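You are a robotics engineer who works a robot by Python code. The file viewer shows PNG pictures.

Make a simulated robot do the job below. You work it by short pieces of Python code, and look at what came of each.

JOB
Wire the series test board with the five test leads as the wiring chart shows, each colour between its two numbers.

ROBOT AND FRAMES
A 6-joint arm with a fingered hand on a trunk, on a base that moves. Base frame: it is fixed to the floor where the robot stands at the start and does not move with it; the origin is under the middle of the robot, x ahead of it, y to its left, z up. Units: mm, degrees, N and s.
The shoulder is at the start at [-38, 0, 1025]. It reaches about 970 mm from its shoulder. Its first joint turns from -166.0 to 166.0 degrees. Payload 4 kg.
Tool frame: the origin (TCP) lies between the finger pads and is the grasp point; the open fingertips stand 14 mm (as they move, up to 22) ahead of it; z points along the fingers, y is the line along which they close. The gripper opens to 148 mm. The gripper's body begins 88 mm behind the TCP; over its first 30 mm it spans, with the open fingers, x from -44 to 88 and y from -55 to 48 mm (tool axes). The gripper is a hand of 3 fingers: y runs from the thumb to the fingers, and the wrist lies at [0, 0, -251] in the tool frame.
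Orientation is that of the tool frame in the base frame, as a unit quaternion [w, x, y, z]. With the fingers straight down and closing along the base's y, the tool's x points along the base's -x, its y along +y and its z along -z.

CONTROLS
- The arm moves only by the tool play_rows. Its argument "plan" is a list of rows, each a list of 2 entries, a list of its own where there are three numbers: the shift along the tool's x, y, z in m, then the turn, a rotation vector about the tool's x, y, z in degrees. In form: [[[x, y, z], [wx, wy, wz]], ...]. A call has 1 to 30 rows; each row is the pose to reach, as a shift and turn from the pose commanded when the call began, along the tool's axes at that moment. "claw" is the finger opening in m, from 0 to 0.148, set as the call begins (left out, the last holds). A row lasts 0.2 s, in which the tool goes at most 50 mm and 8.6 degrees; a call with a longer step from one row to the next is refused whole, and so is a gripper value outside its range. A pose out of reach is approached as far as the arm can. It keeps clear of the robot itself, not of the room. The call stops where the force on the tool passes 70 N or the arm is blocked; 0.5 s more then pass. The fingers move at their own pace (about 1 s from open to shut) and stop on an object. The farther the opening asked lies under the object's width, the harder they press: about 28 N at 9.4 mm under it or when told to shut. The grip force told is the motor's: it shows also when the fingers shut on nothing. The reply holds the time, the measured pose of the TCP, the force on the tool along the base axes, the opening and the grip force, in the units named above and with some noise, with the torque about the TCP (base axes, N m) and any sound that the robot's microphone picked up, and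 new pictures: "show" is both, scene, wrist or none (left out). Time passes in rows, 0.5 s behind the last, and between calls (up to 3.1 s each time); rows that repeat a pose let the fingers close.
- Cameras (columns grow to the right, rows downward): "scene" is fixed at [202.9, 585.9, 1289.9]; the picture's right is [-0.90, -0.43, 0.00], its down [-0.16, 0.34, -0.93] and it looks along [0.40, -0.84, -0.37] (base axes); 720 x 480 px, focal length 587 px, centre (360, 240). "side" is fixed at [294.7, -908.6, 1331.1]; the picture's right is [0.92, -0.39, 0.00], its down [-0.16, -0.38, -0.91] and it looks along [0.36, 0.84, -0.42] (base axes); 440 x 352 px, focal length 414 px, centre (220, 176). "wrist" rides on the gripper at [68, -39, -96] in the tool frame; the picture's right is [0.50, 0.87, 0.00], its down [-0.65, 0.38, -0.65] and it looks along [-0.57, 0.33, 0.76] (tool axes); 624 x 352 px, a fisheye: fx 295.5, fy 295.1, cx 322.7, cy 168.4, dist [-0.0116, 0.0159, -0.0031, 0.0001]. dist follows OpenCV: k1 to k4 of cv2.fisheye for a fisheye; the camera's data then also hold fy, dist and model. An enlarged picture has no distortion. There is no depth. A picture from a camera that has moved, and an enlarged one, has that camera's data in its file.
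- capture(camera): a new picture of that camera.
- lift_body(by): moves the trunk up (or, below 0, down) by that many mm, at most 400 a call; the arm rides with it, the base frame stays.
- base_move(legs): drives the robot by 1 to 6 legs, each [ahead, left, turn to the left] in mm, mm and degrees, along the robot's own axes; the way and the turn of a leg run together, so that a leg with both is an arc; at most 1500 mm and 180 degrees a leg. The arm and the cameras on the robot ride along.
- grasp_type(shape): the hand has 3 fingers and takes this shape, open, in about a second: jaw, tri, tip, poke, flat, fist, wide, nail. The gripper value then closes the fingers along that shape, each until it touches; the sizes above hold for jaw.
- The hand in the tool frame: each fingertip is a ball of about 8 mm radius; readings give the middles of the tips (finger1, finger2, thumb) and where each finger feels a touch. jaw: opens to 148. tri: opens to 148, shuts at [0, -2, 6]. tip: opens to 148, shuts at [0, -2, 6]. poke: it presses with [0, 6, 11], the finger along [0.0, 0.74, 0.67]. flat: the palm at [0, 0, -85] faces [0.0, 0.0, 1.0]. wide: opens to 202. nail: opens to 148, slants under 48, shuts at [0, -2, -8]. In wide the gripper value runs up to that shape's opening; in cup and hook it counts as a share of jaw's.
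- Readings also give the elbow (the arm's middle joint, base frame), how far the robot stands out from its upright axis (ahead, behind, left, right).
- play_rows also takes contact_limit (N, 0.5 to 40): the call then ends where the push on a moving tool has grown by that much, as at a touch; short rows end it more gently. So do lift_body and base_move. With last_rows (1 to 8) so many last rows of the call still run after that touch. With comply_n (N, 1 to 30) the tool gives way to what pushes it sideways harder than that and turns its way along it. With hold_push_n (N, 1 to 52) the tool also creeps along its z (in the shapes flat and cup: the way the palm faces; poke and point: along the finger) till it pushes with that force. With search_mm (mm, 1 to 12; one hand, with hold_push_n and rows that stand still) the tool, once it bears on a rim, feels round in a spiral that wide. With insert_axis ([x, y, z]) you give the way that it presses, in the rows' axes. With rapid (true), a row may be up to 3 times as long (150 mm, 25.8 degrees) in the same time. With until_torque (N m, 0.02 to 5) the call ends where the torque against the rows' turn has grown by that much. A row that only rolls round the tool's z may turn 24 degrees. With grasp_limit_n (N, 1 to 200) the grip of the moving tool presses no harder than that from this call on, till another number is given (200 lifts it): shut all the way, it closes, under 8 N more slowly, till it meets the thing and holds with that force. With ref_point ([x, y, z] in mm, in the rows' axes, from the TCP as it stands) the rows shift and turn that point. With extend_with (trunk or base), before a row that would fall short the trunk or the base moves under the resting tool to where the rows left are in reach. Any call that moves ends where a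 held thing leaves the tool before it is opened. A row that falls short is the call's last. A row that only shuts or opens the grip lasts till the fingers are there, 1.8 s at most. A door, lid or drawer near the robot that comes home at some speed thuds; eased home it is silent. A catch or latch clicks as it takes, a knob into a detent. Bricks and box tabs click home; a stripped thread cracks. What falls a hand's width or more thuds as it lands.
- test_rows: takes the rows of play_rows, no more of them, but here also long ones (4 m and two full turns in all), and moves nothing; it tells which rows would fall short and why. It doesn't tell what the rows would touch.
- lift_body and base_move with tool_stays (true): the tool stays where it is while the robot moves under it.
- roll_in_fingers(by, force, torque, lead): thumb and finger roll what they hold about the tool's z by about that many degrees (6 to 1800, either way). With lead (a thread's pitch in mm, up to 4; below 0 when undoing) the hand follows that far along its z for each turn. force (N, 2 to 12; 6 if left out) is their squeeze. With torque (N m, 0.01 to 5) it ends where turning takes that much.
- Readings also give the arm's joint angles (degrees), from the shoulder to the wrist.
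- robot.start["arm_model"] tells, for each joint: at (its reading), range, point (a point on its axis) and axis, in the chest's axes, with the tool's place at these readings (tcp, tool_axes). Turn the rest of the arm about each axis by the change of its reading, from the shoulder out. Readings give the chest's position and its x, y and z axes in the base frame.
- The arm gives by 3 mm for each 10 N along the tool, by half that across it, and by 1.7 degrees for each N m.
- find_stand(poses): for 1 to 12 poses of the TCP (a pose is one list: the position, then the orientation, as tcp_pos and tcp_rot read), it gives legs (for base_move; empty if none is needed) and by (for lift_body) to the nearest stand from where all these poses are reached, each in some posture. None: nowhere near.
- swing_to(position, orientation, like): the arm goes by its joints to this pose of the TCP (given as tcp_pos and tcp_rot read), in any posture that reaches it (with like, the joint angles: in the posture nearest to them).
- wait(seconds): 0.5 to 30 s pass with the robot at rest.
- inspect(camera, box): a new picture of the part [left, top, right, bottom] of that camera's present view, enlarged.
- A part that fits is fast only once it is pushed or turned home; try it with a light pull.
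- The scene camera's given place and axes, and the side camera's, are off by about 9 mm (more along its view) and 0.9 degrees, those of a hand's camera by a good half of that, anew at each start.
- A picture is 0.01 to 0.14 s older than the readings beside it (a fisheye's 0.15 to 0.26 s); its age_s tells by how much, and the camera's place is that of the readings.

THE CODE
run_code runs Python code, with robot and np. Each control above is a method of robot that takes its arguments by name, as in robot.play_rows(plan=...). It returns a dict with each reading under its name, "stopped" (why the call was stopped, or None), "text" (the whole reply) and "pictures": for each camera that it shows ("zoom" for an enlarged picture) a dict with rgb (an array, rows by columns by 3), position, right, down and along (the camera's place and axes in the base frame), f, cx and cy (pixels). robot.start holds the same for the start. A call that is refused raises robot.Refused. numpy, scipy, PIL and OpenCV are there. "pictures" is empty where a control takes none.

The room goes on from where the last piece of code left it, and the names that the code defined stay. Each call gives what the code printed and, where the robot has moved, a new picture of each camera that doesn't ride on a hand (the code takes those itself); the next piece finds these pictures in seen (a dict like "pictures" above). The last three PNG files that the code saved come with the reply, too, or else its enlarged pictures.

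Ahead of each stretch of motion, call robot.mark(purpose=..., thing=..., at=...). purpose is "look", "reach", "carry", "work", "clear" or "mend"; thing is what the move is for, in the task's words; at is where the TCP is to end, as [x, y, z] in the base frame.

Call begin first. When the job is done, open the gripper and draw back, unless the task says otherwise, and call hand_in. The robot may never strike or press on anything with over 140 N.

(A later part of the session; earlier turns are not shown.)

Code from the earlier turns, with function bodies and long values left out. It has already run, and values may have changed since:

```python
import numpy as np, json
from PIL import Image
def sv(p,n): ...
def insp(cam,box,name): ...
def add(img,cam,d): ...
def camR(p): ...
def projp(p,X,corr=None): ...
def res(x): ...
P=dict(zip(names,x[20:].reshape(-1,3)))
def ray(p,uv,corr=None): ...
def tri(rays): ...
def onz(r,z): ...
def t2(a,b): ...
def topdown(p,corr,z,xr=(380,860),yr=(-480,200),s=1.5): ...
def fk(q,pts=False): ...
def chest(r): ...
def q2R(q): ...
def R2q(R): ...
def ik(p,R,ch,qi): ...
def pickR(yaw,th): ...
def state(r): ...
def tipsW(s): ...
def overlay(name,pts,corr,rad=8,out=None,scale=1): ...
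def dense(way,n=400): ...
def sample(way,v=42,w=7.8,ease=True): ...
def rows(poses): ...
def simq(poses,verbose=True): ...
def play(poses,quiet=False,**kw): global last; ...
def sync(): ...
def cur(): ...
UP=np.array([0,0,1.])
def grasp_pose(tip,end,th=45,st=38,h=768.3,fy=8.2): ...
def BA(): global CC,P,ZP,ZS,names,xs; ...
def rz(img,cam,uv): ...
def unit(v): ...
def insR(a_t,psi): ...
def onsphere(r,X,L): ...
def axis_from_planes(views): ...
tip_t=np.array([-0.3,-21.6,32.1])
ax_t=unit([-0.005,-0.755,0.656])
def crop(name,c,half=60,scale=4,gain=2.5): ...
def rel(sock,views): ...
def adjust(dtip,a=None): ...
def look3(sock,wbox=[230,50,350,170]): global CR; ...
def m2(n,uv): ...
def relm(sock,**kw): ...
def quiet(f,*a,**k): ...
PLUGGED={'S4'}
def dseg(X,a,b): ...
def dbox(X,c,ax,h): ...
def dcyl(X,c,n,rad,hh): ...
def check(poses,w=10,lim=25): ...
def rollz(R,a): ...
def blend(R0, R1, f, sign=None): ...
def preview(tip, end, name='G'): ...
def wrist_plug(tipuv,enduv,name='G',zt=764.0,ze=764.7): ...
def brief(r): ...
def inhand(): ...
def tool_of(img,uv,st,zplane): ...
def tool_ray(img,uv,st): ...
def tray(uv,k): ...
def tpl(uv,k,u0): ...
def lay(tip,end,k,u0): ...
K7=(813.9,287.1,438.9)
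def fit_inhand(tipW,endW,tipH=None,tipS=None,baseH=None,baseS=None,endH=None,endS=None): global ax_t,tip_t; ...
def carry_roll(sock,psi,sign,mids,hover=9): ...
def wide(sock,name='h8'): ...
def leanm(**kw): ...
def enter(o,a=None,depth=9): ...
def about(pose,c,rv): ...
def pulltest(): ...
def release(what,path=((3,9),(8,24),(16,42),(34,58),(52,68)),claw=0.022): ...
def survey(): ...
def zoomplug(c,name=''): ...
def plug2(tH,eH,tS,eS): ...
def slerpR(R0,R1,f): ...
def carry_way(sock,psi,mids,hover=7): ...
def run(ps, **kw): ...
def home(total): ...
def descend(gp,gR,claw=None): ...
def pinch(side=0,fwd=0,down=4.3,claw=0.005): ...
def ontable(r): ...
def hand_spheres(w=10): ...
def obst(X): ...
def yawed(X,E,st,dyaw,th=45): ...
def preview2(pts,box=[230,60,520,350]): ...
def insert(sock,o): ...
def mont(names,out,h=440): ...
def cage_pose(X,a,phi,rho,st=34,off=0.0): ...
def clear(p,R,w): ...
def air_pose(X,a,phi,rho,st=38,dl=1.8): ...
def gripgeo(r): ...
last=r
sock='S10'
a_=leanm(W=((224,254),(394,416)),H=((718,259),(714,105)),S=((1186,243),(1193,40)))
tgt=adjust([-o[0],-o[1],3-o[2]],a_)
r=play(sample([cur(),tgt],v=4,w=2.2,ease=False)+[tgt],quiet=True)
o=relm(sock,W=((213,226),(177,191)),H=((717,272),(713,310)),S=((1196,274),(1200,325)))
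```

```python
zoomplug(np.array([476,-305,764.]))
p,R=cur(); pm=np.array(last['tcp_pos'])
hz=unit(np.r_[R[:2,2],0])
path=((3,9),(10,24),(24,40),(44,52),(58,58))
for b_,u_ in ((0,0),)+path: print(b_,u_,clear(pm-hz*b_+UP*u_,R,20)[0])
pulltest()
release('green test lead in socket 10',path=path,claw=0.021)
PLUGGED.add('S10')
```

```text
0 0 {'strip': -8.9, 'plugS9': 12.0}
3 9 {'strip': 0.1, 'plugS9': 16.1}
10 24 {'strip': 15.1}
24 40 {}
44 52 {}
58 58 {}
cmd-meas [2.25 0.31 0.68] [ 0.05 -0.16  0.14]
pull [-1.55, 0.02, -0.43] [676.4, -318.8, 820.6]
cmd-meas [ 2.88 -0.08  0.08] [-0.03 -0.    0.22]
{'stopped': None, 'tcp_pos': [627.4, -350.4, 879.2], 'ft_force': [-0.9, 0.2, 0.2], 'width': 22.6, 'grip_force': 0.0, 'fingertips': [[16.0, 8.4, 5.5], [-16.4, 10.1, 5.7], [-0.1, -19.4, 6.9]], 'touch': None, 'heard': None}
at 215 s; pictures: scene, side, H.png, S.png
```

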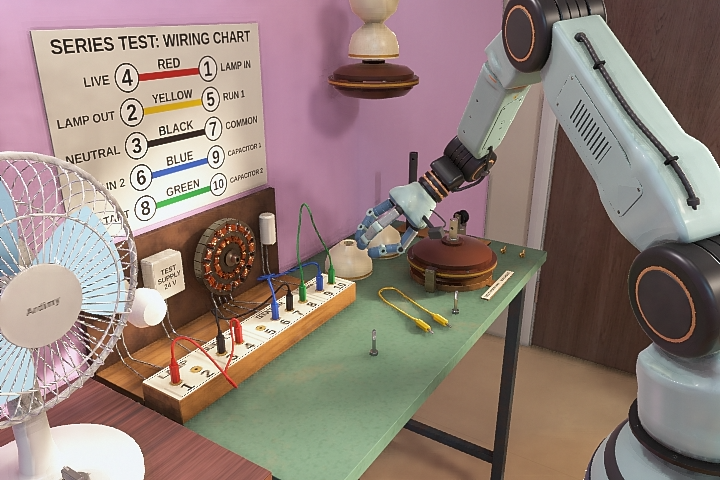

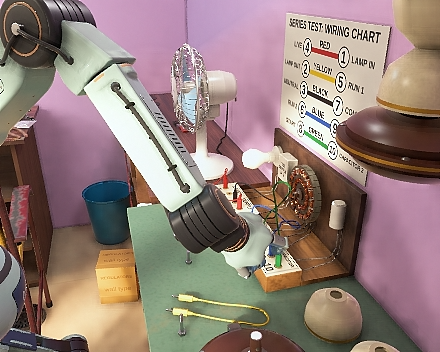

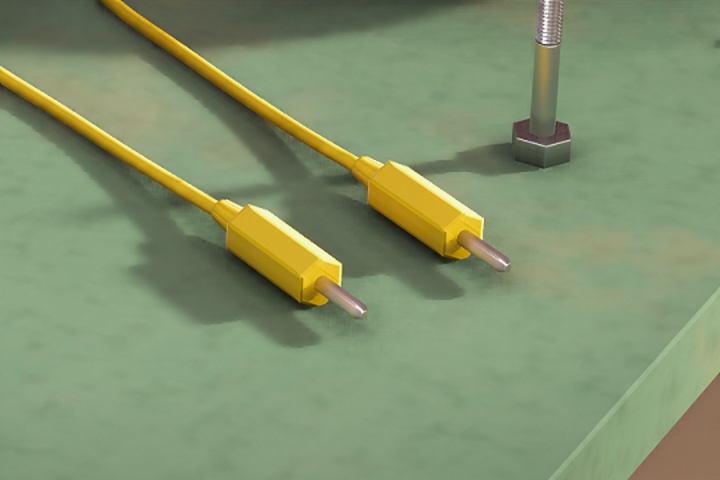

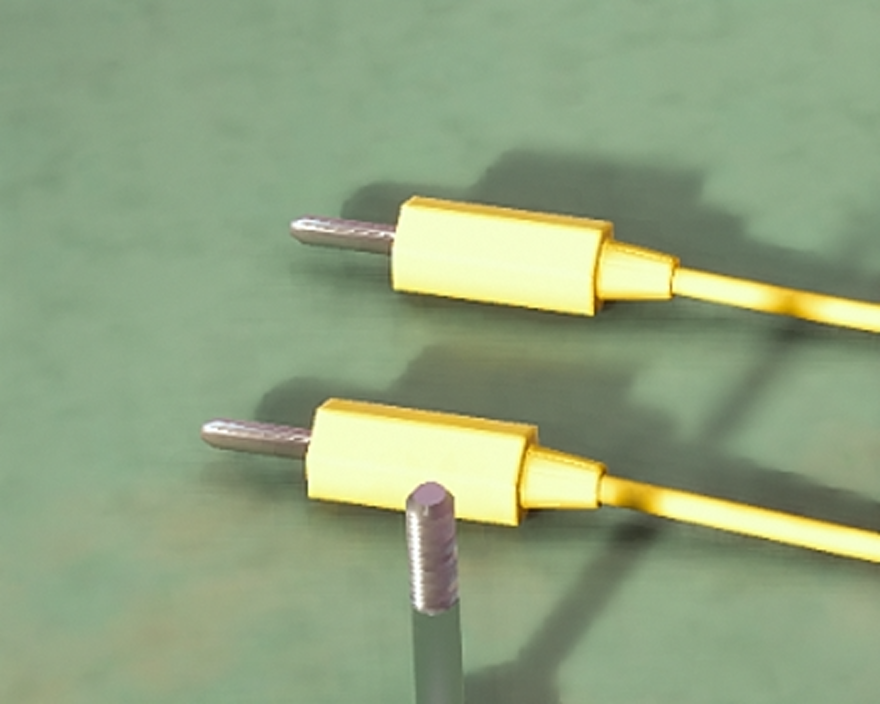

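```python
XB,EB=plug2((508,267),(357,166),(202,432),(604,486))
X,E=plug2((364,313),(217,209),(291,229),(676,279))
a=unit(X-E)
gp,gR=yawed(X,E,38,0)
print(gp,clear(gp,gR,21)[0])
p,R=cur()
way=[(p,R),(np.array([570,-318,880.]),slerpR(R,gR,0.42)),(np.array([508,-294,850.]),slerpR(R,gR,0.88)),(gp+np.array([-1,0,38]),gR),(gp+np.array([0,0,16]),gR)]
ps=sample(way,v=32,w=7.4); print(len(ps))
check(ps+[(gp,gR)],21,60)
z=robot.inspect(camera='scene',box=[150,190,390,400])['pictures']['zoom']; Image.fromarray(z['rgb']).save('o1.png'); ZH=z
z=robot.inspect(camera='side',box=[190,150,330,290])['pictures']['zoom']; Image.fromarray(z['rgb']).resize((z['rgb'].shape[1]*2,z['rgb'].shape[0]*2),Image.BICUBIC).save('o2.png'); ZSd=z
```

```text
tip [ 442.34 -307.45  764.26] [0.2, 0.2] end [ 487.69 -337.23  764.23] [0.1, 0.1] len 54.2 yaw 146.7
tip [ 464.75 -274.42  764.33] [0.0, 0.0] end [ 509.95 -304.18  764.22] [0.1, 0.1] len 54.1 yaw 146.6
[ 495.78 -294.85  777.33] {'table': -3.5}
17
n 18 qmin [  31.   27.   68.    6.   53. -120.    0.] qmax [47. 54. 98. 69. 96. -2.  0.] step [ 2.  5.  4.  8.  5. 11.  0.] 
 qend [31.5 54.4 68.2  5.7 93.4 -1.9  0. ]
{'strip': (56.8, 'palm', 17), 'motor': (55.1, 'palm', 17), 'bolt2': (40.5, 'finger', 17), 'table': (58.6, 'palm', 17)}
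at 215 s; pictures: o1.png, o2.png
```

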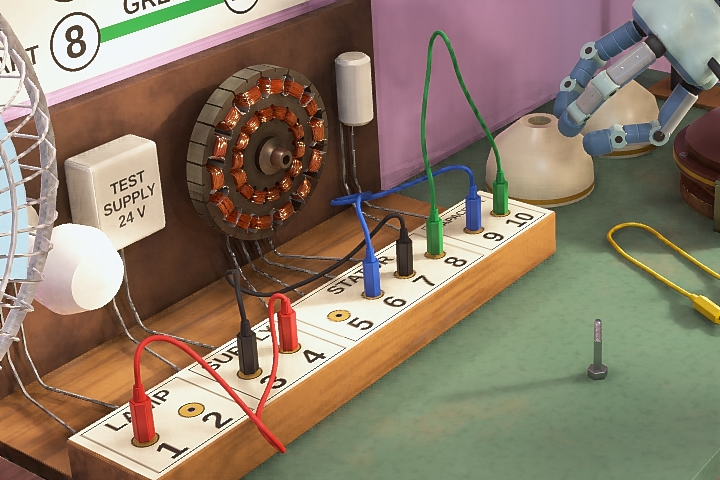

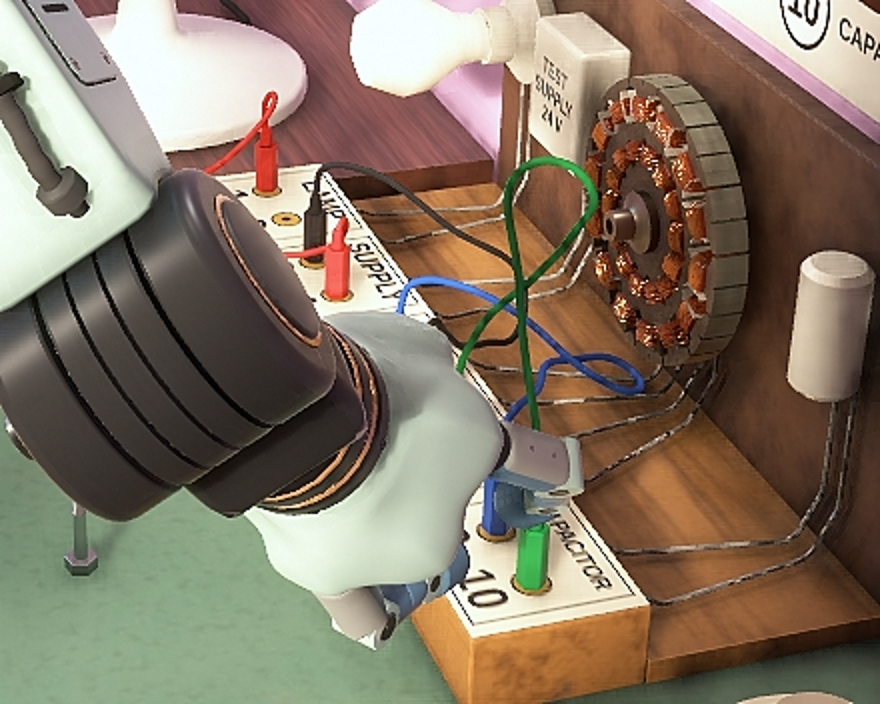

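```python
robot.mark(purpose='reach',thing='first plug of the yellow test lead',at=[float(v) for v in gp.round()])
r=play(ps+[ps[-1]],claw=0.021,quiet=True); brief(r)
preview2([X,X-a*16,X-a*44,E],box=[230,40,450,260])
```

```text
cmd-meas [ 1.88 -1.35 -1.07] [-0.13  0.05  0.23]
{'stopped': None, 'tcp_pos': [493.9, -293.5, 794.4], 'ft_force': [0.5, -0.5, 1.0], 'width': 22.6, 'grip_force': 0.0, 'fingertips': [[16.0, 8.4, 5.5], [-16.6, 10.1, 5.7], [-0.1, -19.4, 6.9]], 'touch': None, 'heard': None}
at 219 s; pictures: scene, side, G.png
```

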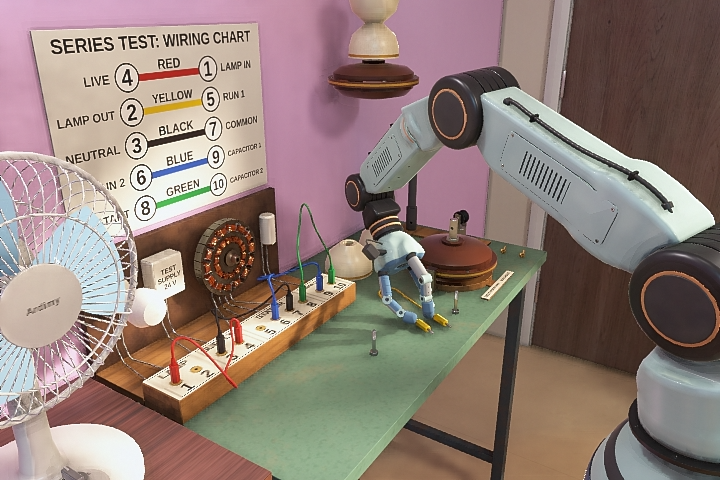

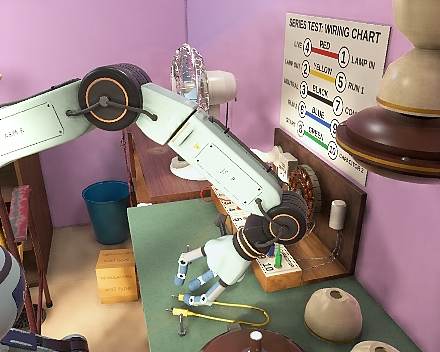

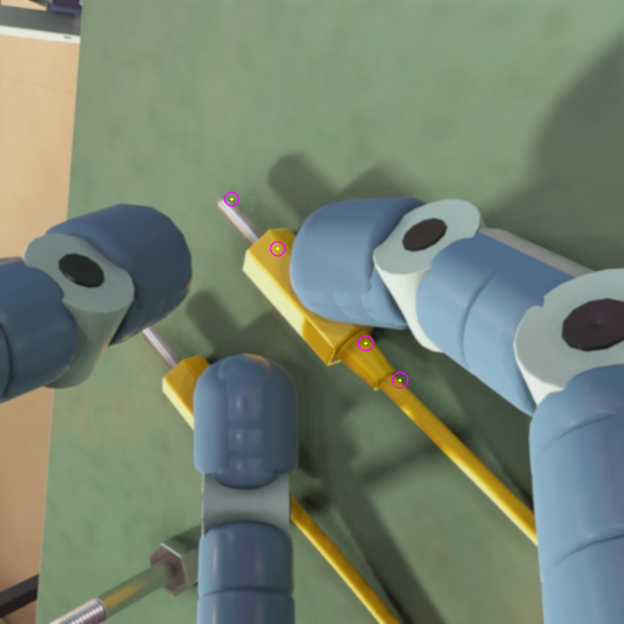

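```python
r=descend(gp-gR[:,0]*2.7-a*0.3,gR)
ontable(r)
```

```text
cmd-meas [-0.03  0.14 -0.47] [0. 0. 0.]
{'stopped': "stopped in row 7: the force on the tool changed by as much as was asked; the commanded pose now lies on the row's line, as far along as the tool got", 'tcp_pos': [493.9, -297.9, 778.1], 'ft_force': [-0.6, -0.4, 2.2], 'width': 21.8, 'grip_force': 0.1, 'fingertips': [[16.0, 8.4, 5.5], [-15.7, 8.6, 5.7], [-0.1, -19.4, 6.9]], 'touch': [[12.4, 12.2, 14.3], [-12.3, 11.5, 14.8], None], 'heard': None}
at 221 s; pictures: scene, side, w7.png
```

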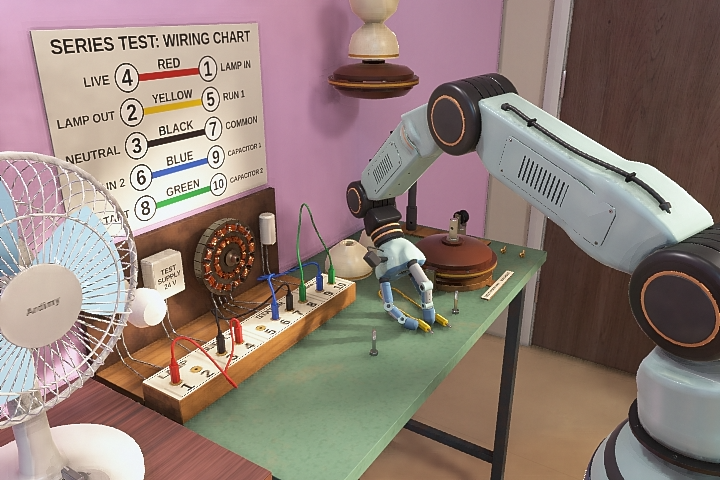

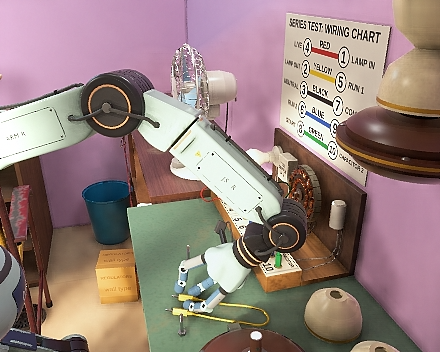

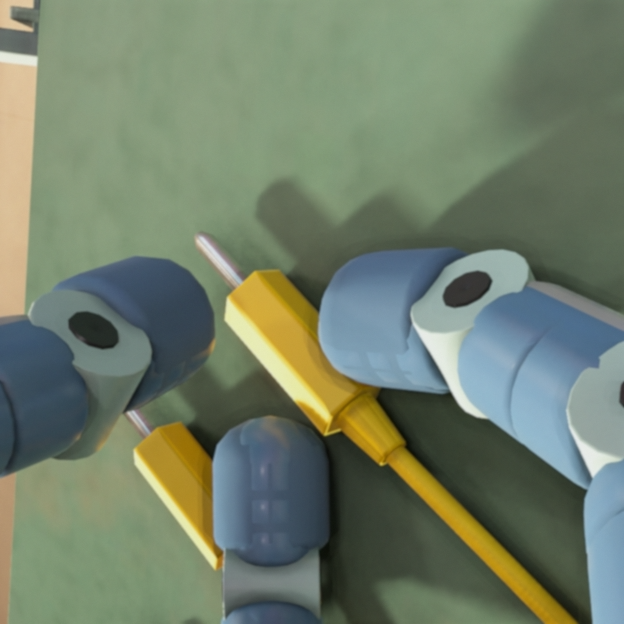

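```python
stn,lat,yw=lay((198,236),(394,454),K7,-13.5)
pinch(side=float(np.clip(lat*0.7,-1.5,1.5)))
inhand()
```

```text
len 54.6  station 37.8  lateral 2.29  yaw -0.3
cmd-meas [-0.   -0.11 -3.27] [0. 0. 0.]
[494.7, -296.4, 778.6] [0.0, -1.9, 4.4]
cmd-meas [ 1.7  -0.41 -0.87] [0. 0. 0.]
{'stopped': None, 'tcp_pos': [493.0, -296.1, 779.5], 'ft_force': [0.1, -0.1, -0.6], 'width': 11.2, 'grip_force': 19.1, 'fingertips': [[9.0, 1.9, 4.4], [-10.4, 2.3, 3.4], [0.0, -5.1, 2.4]], 'touch': [[4.8, 1.6, 8.4], [-4.6, 3.4, 7.2], None], 'heard': None}
cmd-meas [ 0.4  -1.01  0.13] [ 0.09  0.05 -0.02]
{'stopped': None, 'tcp_pos': [494.3, -295.5, 803.5], 'ft_force': [-0.4, 0.0, -0.5], 'width': 10.8, 'grip_force': 22.2, 'fingertips': [[9.0, 1.9, 4.4], [-10.4, 2.3, 3.4], [0.0, -5.1, 2.4]], 'touch': [[5.6, 2.6, 6.2], [-4.4, 3.1, 7.7], None], 'heard': None}
at 224 s; pictures: scene, side, W.png, H.png, S.png
```

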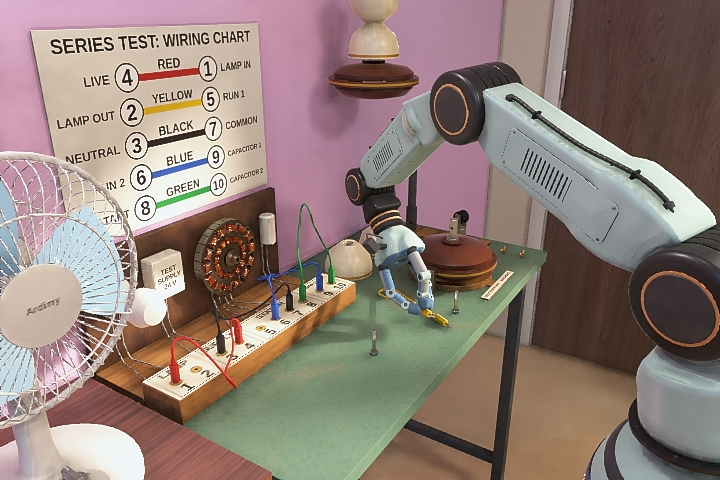

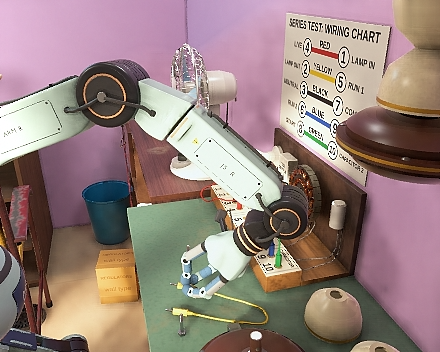

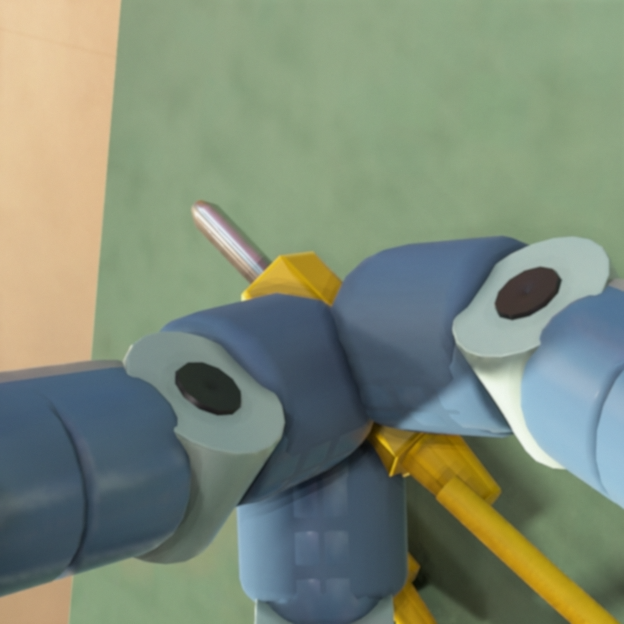

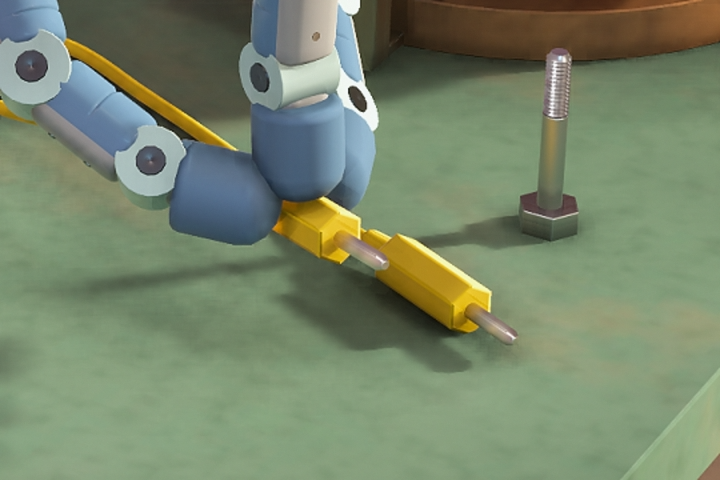

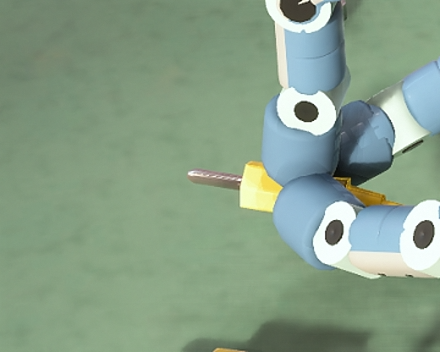

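```python
fit_inhand((195,205),(482,503),tipH=(387,265),baseH=(338,238),tipS=(187,176),baseS=(241,183))
sock='S5'
p,R=cur()
for psi in (32,36,40,44):
    R1=insR(ax_t,psi); p1=P[sock]+UP*6.5-R1@tip_t
    print(psi,clear(p1-UP*22.5,R1,4)[0],clear(p1-UP*22.5,R1,20)[0])
psi=40
R1=insR(ax_t,psi); p1=P[sock]+UP*6.5-R1@tip_t
way=[(p,R),(p+np.array([8,0,24]),slerpR(R,R1,0.06)),(np.array([562,-280,860.]),slerpR(R,R1,0.32)),(np.array([618,-222,870.]),slerpR(R,R1,0.62)),(np.array([662,-148,868.]),slerpR(R,R1,0.9)),(p1+UP*15+np.array([-8,-2,0]),R1),(p1,R1)]
ps=sample(way,v=24,w=6); print(len(ps),p1)
check(ps,6,35)
arch=[np.array([697,-222,z_]) for z_ in range(840,990,10)]+[np.array([686,-312+(z_-840)*0.35,z_]) for z_ in range(840,990,10)]
print([round(min(np.linalg.norm(q_[0]+q_[1]@s_-g_)-rad for s_,rad,nm in hand_spheres(6) for g_ in arch)) for q_ in ps])
```

```text
tip [ -1.98 -23.26  32.02] axis [-0.02 -0.75  0.66] phi 48.5 station 38.1 dw [ 2.07  1.12 -2.16] rms 1.03
32 {'strip': -0.4, 'plugS7': 23.2, 'plugS6': -1.5} {'strip': -6.4, 'plugS4': 20.8, 'plugS7': 23.3, 'plugS6': 0.7}
36 {'strip': -0.4, 'plugS7': 24.2, 'plugS6': -0.1} {'strip': -6.4, 'plugS4': 21.7, 'plugS7': 24.3, 'plugS6': 2.8}
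40 {'strip': -0.4, 'plugS7': 24.6, 'plugS6': 1.5} {'strip': -6.4, 'plugS4': 22.7, 'plugS6': 4.8}
44 {'strip': -0.4, 'plugS6': 3.3} {'strip': -6.4, 'plugS4': 23.8, 'plugS6': 7.0}
22 [ 703.94 -113.77  844.21]
n 22 qmin [  21.   23.   71.    6.   43. -134.    0.] qmax [ 32.  49. 110.  88.  94.  -4.   0.] step [ 1.  4.  3.  8.  4. 11.  0.] 
 qend [  21.2   30.8  107.    88.5   44.2 -133.8    0. ]
{'strip': (21.4, 'finger', 21), 'plugS4': (31.3, 'finger', 21), 'plugS6': (12.3, 'finger', 21)}
[76, 80, 81, 77, 71, 65, 61, 58, 57, 55, 45, 39, 35, 37, 30, 21, 18, 22, 31, 37, 34, 32]
at 224 s; pictures: none, as the robot has not moved
```

```python
for psi in (44,48,52,56,60):
    R1=insR(ax_t,psi); p1=P[sock]+UP*6.5-R1@tip_t
    print(psi,clear(p1-UP*22.5,R1,4)[0],clear(p1-UP*22.5,R1,20)[0])
    way=[(p,R),(p+np.array([8,0,24]),slerpR(R,R1,0.06)),(np.array([562,-280,860.]),slerpR(R,R1,0.32)),(np.array([615,-220,870.]),slerpR(R,R1,0.62)),(np.array([660,-144,868.]),slerpR(R,R1,0.9)),(p1+UP*15+np.array([-8,-1,0]),R1),(p1,R1)]
    ps=sample(way,v=24,w=6)
    check(ps,6,20)
    print(min(round(min(np.linalg.norm(q_[0]+q_[1]@s_-g_)-rad for s_,rad,nm in hand_spheres(6) for g_ in arch)) for q_ in ps))
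```

```text
44 {'strip': -0.4, 'plugS6': 3.3} {'strip': -6.4, 'plugS4': 23.8, 'plugS6': 7.0}
n 22 qmin [  22.   24.   71.    6.   45. -132.    0.] qmax [ 32.  49. 108.  84.  94.  -4.   0.] step [ 1.  3.  3.  7.  4. 10.  0.] 
 qend [  21.9   32.   104.4   83.6   46.9 -132.5    0. ]
{'plugS6': (10.2, 'finger', 21)}
20
48 {'strip': -0.4, 'plugS6': 5.1} {'strip': -6.4, 'plugS4': 25.0, 'plugS6': 6.9}
n 22 qmin [  23.   25.   71.    6.   48. -131.    0.] qmax [ 32.  49. 106.  79.  94.  -4.   0.] step [ 1.  3.  3.  7.  4. 10.  0.] 
 qend [  22.5   33.3  101.5   79.2   49.7 -131.4    0. ]
{'plugS6': (8.2, 'finger', 21)}
19
52 {'strip': -0.4, 'plugS7': 22.1, 'plugS6': 4.1} {'strip': -6.4, 'plugS7': 22.4, 'plugS6': 4.7}
n 23 qmin [  23.   26.   71.    6.   51. -131.    0.] qmax [ 32.  49. 103.  75.  94.  -4.   0.] step [1. 3. 3. 6. 3. 9. 0.] 
 qend [  23.    34.7   98.6   75.1   52.7 -130.5    0. ]
{'plugS6': (6.1, 'finger', 22)}
17
56 {'strip': -0.4, 'plugS7': 17.3, 'plugS6': 1.9} {'strip': -6.4, 'plugS7': 17.5, 'plugS6': 2.1}
n 23 qmin [  23.   27.   70.    6.   54. -130.    0.] qmax [ 32.  49. 101.  71.  94.  -5.   0.] step [1. 3. 2. 5. 3. 8. 0.] 
 qend [  23.4   36.1   95.4   71.3   55.6 -129.8    0. ]
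{'plugS7': (19.6, 'finger', 22), 'plugS6': (4.0, 'finger', 22)}
15
60 {'strip': -0.4, 'plugS7': 12.5, 'plugS6': -0.3} {'strip': -6.4, 'plugS7': 12.6, 'plugS6': -0.4}
n 23 qmin [  24.   29.   70.    6.   57. -129.    0.] qmax [32. 49. 98. 68. 94. -5.  0.] step [1. 3. 3. 5. 3. 8. 0.] 
 qend [  23.6   37.6   92.2   67.8   58.7 -129.3    0. ]
{'plugS7': (15.0, 'finger', 22), 'plugS6': (2.0, 'finger', 22)}
8
at 224 s; pictures: none, as the robot has not moved
```

```python
psi=47
R1=insR(ax_t,psi); p1=P[sock]+UP*6.5-R1@tip_t
way=[(p,R),(p+np.array([8,0,24]),slerpR(R,R1,0.06)),(np.array([562,-280,860.]),slerpR(R,R1,0.32)),(np.array([613,-218,868.]),slerpR(R,R1,0.62)),(np.array([660,-140,866.]),slerpR(R,R1,0.9)),(p1+UP*14+np.array([-8,0,0]),R1),(p1,R1)]
ps=sample(way,v=22,w=5.8); print(len(ps)); check(ps,6,20)
robot.mark(purpose='carry',thing='first plug of the yellow test lead, to socket 5',at=[float(v) for v in p1.round()])
run(ps+[ps[-1]])
wide('S6')
try: look3(sock)
except Exception as e_: print(e_)
```

```text
23
n 23 qmin [  22.   25.   71.    6.   47. -132.    0.] qmax [ 32.  49. 107.  80.  94.  -4.   0.] step [1. 3. 3. 6. 4. 9. 0.] 
 qend [  22.4   33.   102.3   80.3   49.  -131.6    0. ]
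{'plugS6': (8.7, 'finger', 22)}
cmd-meas [ 0.63  0.76 -0.79] [-0.04  0.01 -0.07]
{'stopped': None, 'tcp_pos': [703.9, -115.4, 845.0], 'ft_force': [0.2, 0.5, -0.4], 'width': 9.8, 'grip_force': 21.8, 'fingertips': [[9.0, 1.9, 4.4], [-10.0, 2.0, 4.3], [0.0, -5.1, 2.4]], 'touch': [[5.2, 1.5, 7.6], [-5.1, 3.2, 8.4], None], 'heard': None}
at 229 s; pictures: scene, side, h8.png, m.png
```

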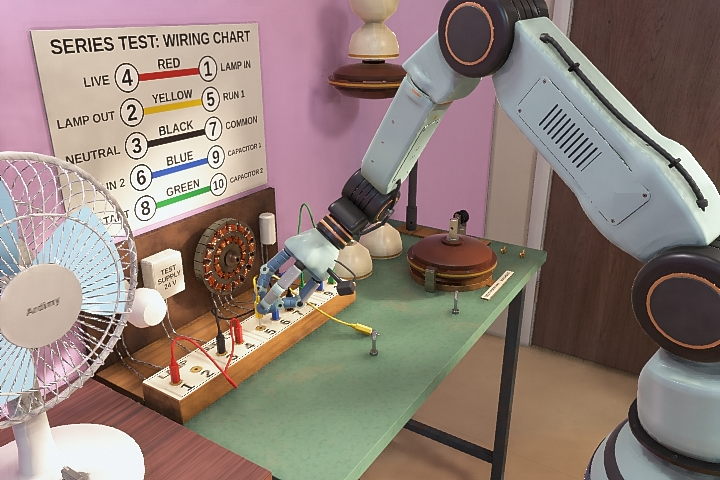

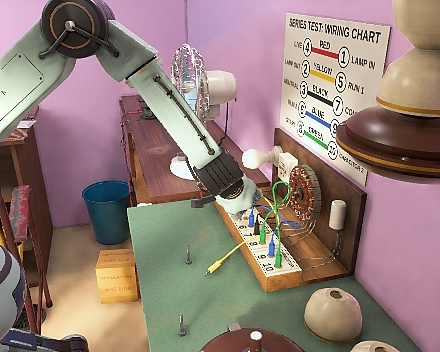

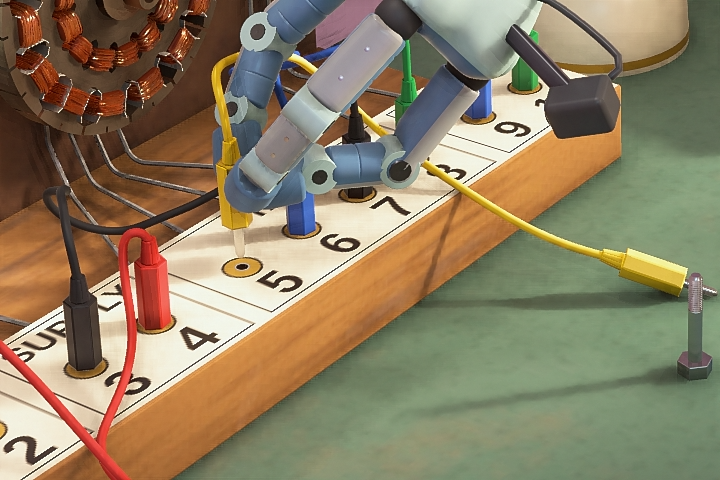

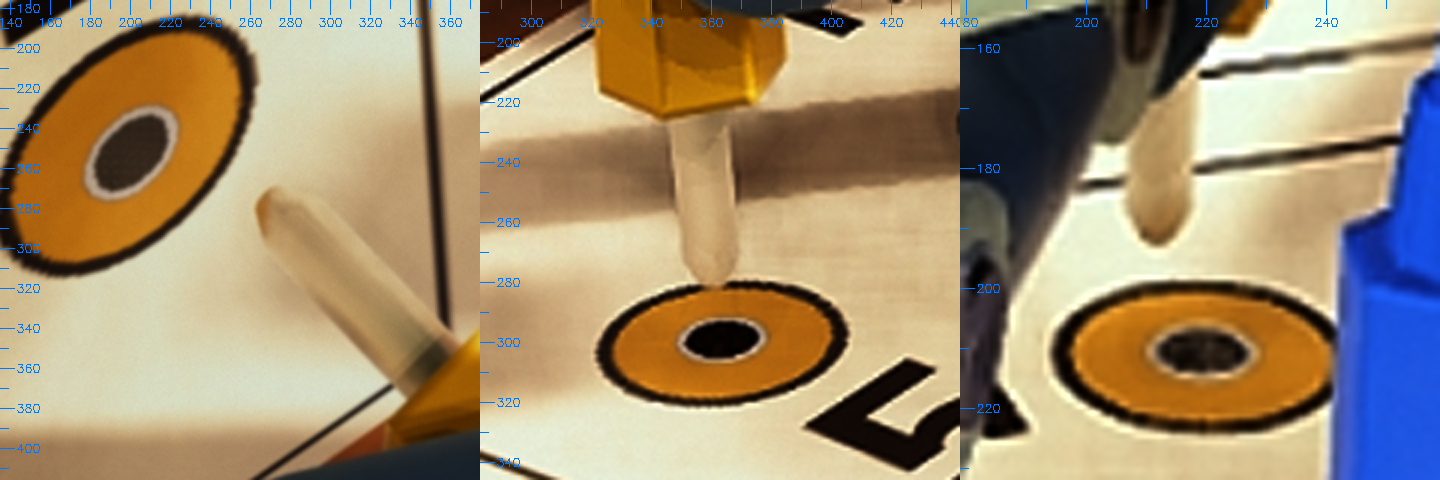

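```python
o=relm(sock,W=((266,197),(131,153)),H=((714,285),(722,340)),S=((1158,243),(1203,352)))
a_=leanm(W=((266,197),(430,372)),H=((714,285),(697,117)),S=((1158,243),(1166,95)))
print(o,a_)
```

```text
offset (array([-1.54,  3.03,  6.75]), [1.1, 0.5, 0.7])
axis [-0.03  0.   -1.  ] [1.29 1.16 0.01]
[-1.54  3.03  6.75] [-0.03  0.   -1.  ]
at 229 s; pictures: none, as the robot has not moved
```

```python
tgt=adjust([-o[0],-o[1],3.2-o[2]],a_)
r=play(sample([cur(),tgt],v=4,w=2.2,ease=False)+[tgt],quiet=True); brief(r)
look3(sock)
```

```text
cmd-meas [ 0.86  0.44 -0.84] [ 0.01 -0.01  0.04]
{'stopped': None, 'tcp_pos': [704.1, -118.0, 841.3], 'ft_force': [0.4, -0.1, -0.5], 'width': 9.8, 'grip_force': 21.5, 'fingertips': [[9.0, 1.9, 4.4], [-10.0, 2.0, 4.3], [0.0, -5.1, 2.4]], 'touch': [[5.3, 2.1, 7.1], [-4.8, 3.3, 8.3], None], 'heard': None}
at 230 s; pictures: scene, side, m.png
```

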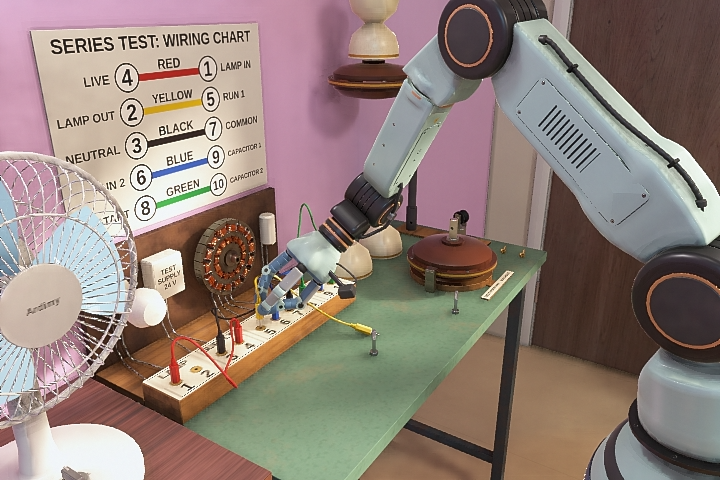

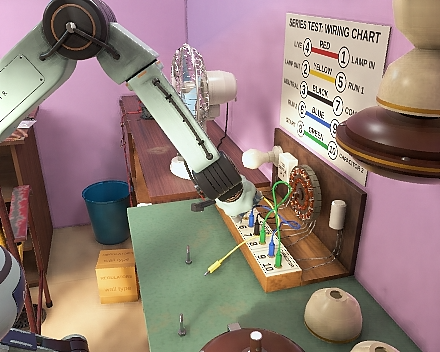

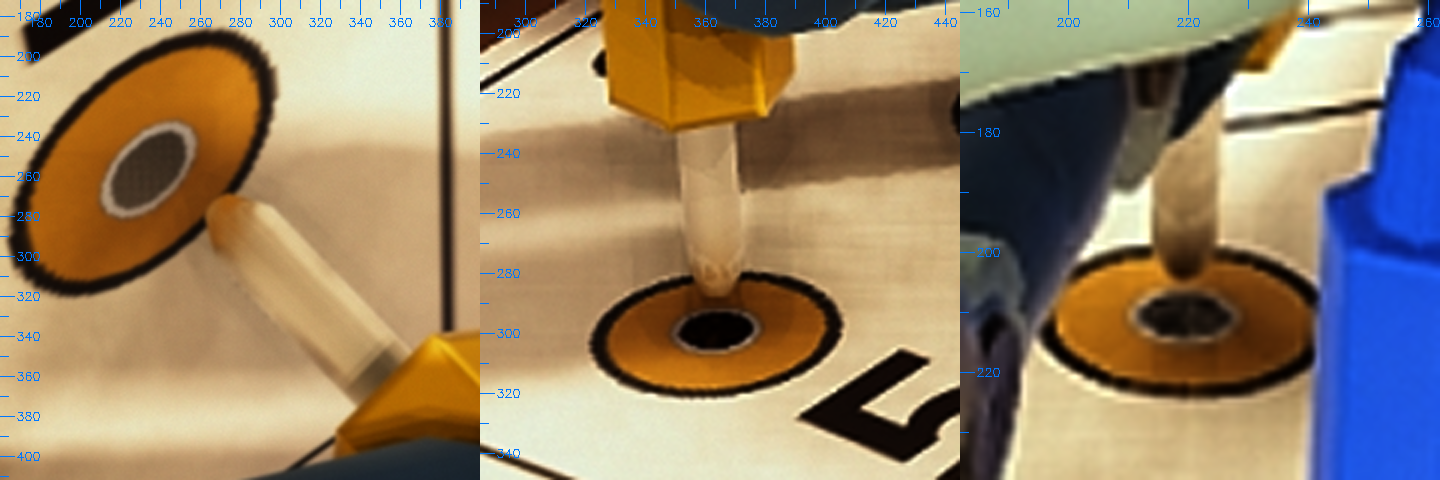

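```python
o=relm(sock,W=((216,204),(148,170)),H=((716,294),(716,331)),S=((1184,279),(1185,316)))
o2=relm(sock,H=((716,294),(716,331)),S=((1184,279),(1185,316)))
look3(sock)
```

```text
offset (array([-0.19,  0.6 ,  3.25]), [1.2, 0.4, 1.0])
offset (array([-0.16, -0.27,  2.75]), [0.1, 0.1])
at 230 s; pictures: m.png
```

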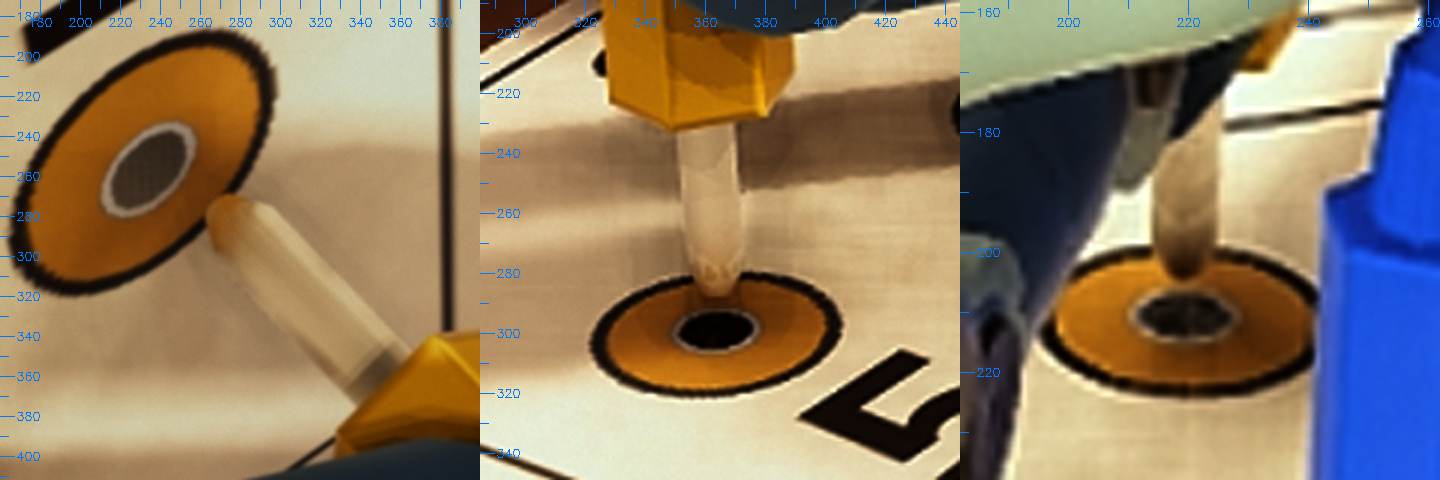

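```python
robot.mark(purpose='work',thing='yellow test lead into socket 5',at=[float(v) for v in (np.array(last['tcp_pos'])-UP*20).round()])
insert(sock,o2)
```

```text
cmd-meas [ 1.59  0.06 -2.89] [-0.08  0.03  0.02]
{'stopped': None, 'tcp_pos': [703.5, -117.4, 832.6], 'ft_force': [-0.5, -0.4, 4.2], 'width': 9.9, 'grip_force': 22.3, 'fingertips': [[9.0, 1.9, 4.4], [-10.0, 2.0, 4.3], [0.4, -4.0, 2.7]], 'touch': [[5.0, 1.7, 7.9], [-4.9, 3.3, 8.6], None], 'heard': None}
depth 5.949321095197888
cmd-meas [ 1.39  0.56 -8.89] [-0.31  0.56 -0.01]
{'stopped': None, 'tcp_pos': [703.7, -117.9, 820.3], 'ft_force': [-1.2, -2.5, 18.0], 'width': 8.6, 'grip_force': 28.0, 'fingertips': [[8.2, 3.3, 3.8], [-9.8, 3.6, 4.1], [0.9, -1.9, 1.3]], 'touch': [[3.5, 4.5, 8.3], [-4.9, 6.4, 9.2], None], 'heard': 'snap'}
['heard: snap']
at 234 s; pictures: scene, side, h8.png, m.png
```

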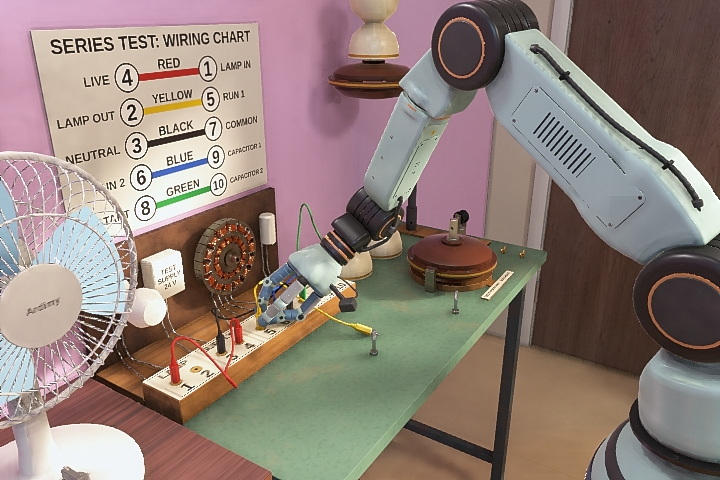

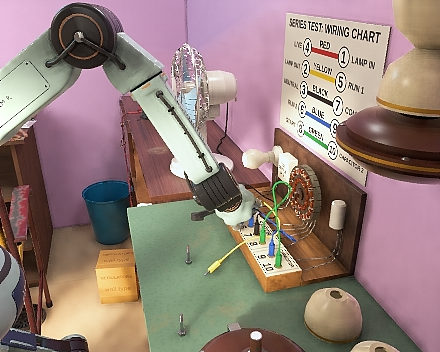

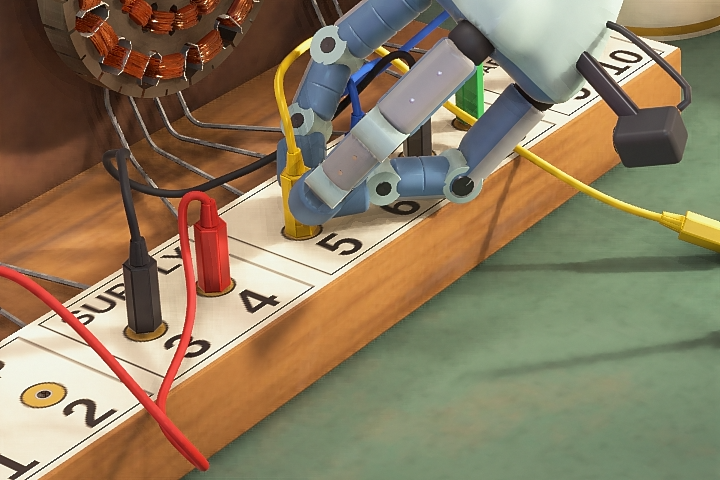

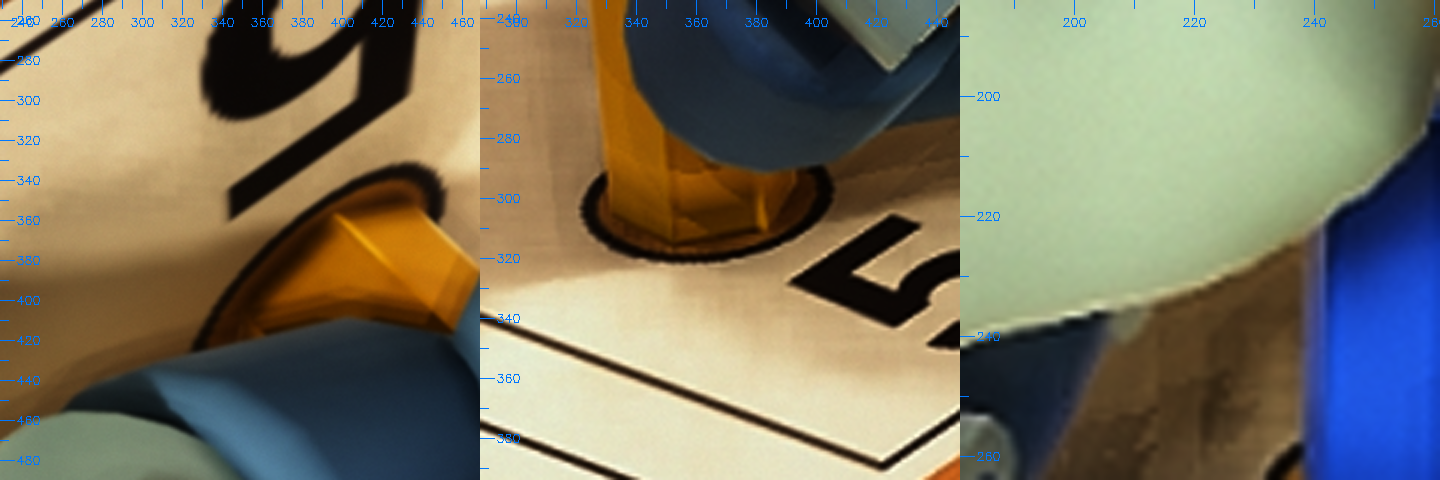

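```python
p,R=cur(); pm=np.array(last['tcp_pos'])
hz=unit(np.r_[R[:2,2],0])
path=((3,9),(7,24),(14,42),(32,58),(52,68))
for b_,u_ in ((0,0),)+path: print(b_,u_,clear(pm-hz*b_+UP*u_,R,20)[0])
pulltest()
release('yellow test lead in socket 5',path=path,claw=0.020)
PLUGGED.add('S5')
survey()
```

```text
0 0 {'strip': -7.9, 'plugS7': 24.0, 'plugS6': 5.4}
3 9 {'strip': 1.1, 'plugS6': 5.5}
7 24 {'strip': 16.1, 'plugS6': 5.6}
14 42 {'plugS6': 9.3}
32 58 {'plugS6': 22.5}
52 68 {}
cmd-meas [ 1.09  0.26 -0.02] [ 0.25 -0.11  0.04]
pull [0.23, -4.03, -2.0] [704.0, -117.6, 821.3]
cmd-meas [ 0.37 -0.76 -0.52] [0.05 0.08 0.09]
{'stopped': None, 'tcp_pos': [668.5, -153.9, 889.8], 'ft_force': [0.1, 0.4, -0.4], 'width': 20.0, 'grip_force': 0.0, 'fingertips': [[16.2, 8.7, 5.9], [-14.8, 8.9, 5.4], [-0.3, -18.5, 5.7]], 'touch': None, 'heard': None}
at 236 s; pictures: scene, side, h11.png, s11.png
```

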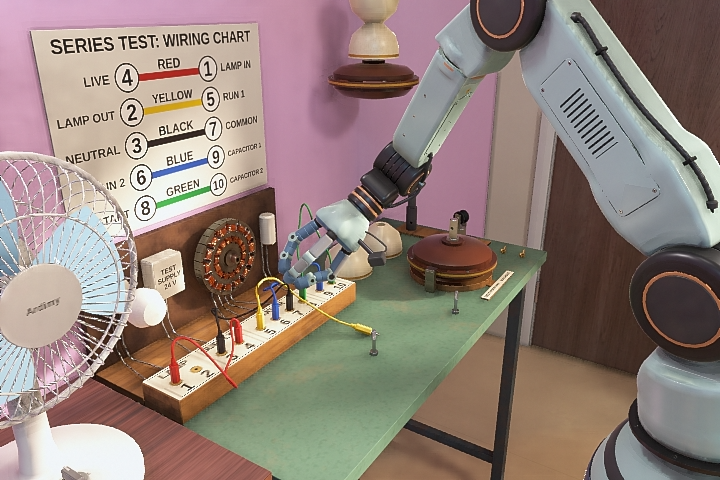

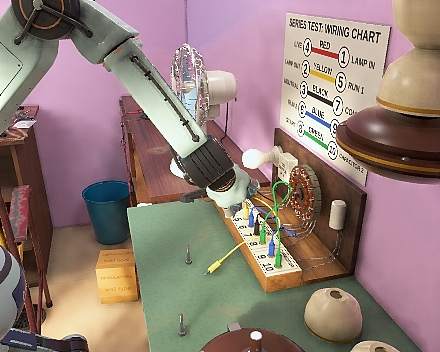

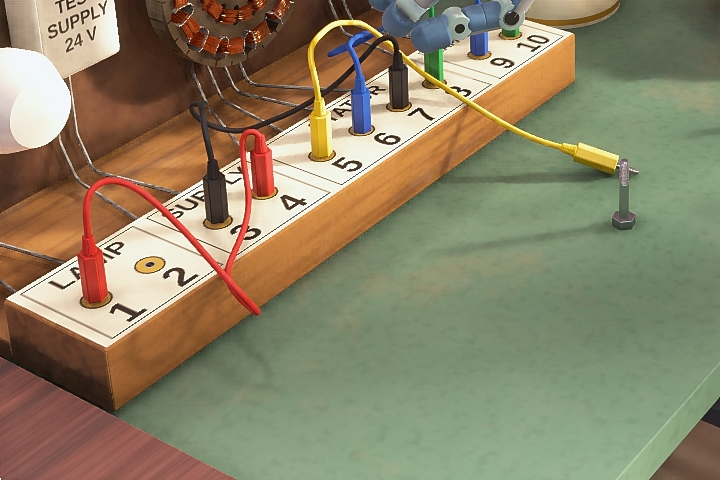

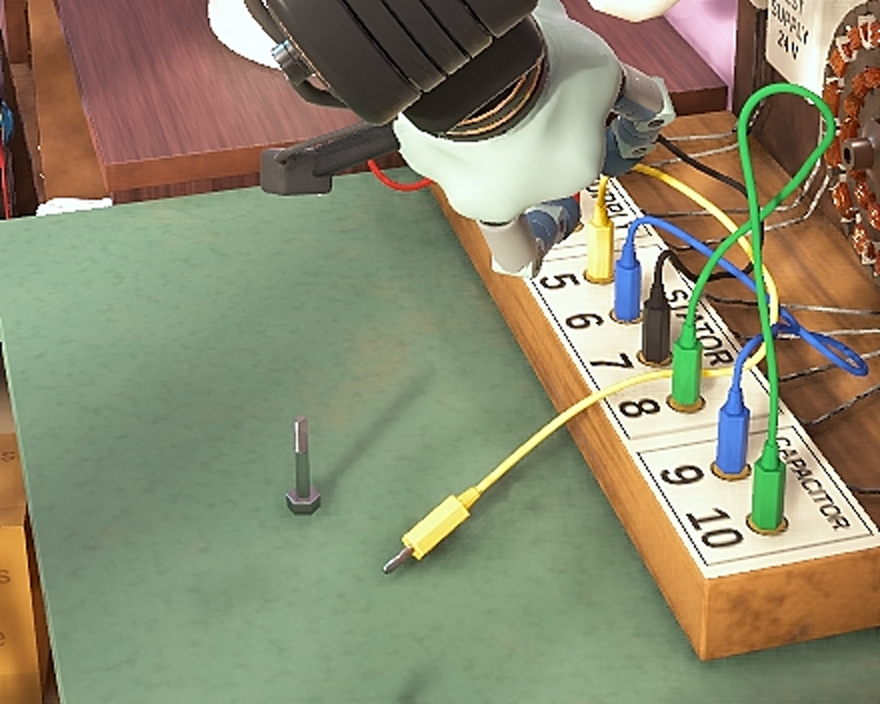

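```python
zoomplug(np.array([572,-222,768.]))
```

```text
at 236 s; pictures: H.png, S.png
```

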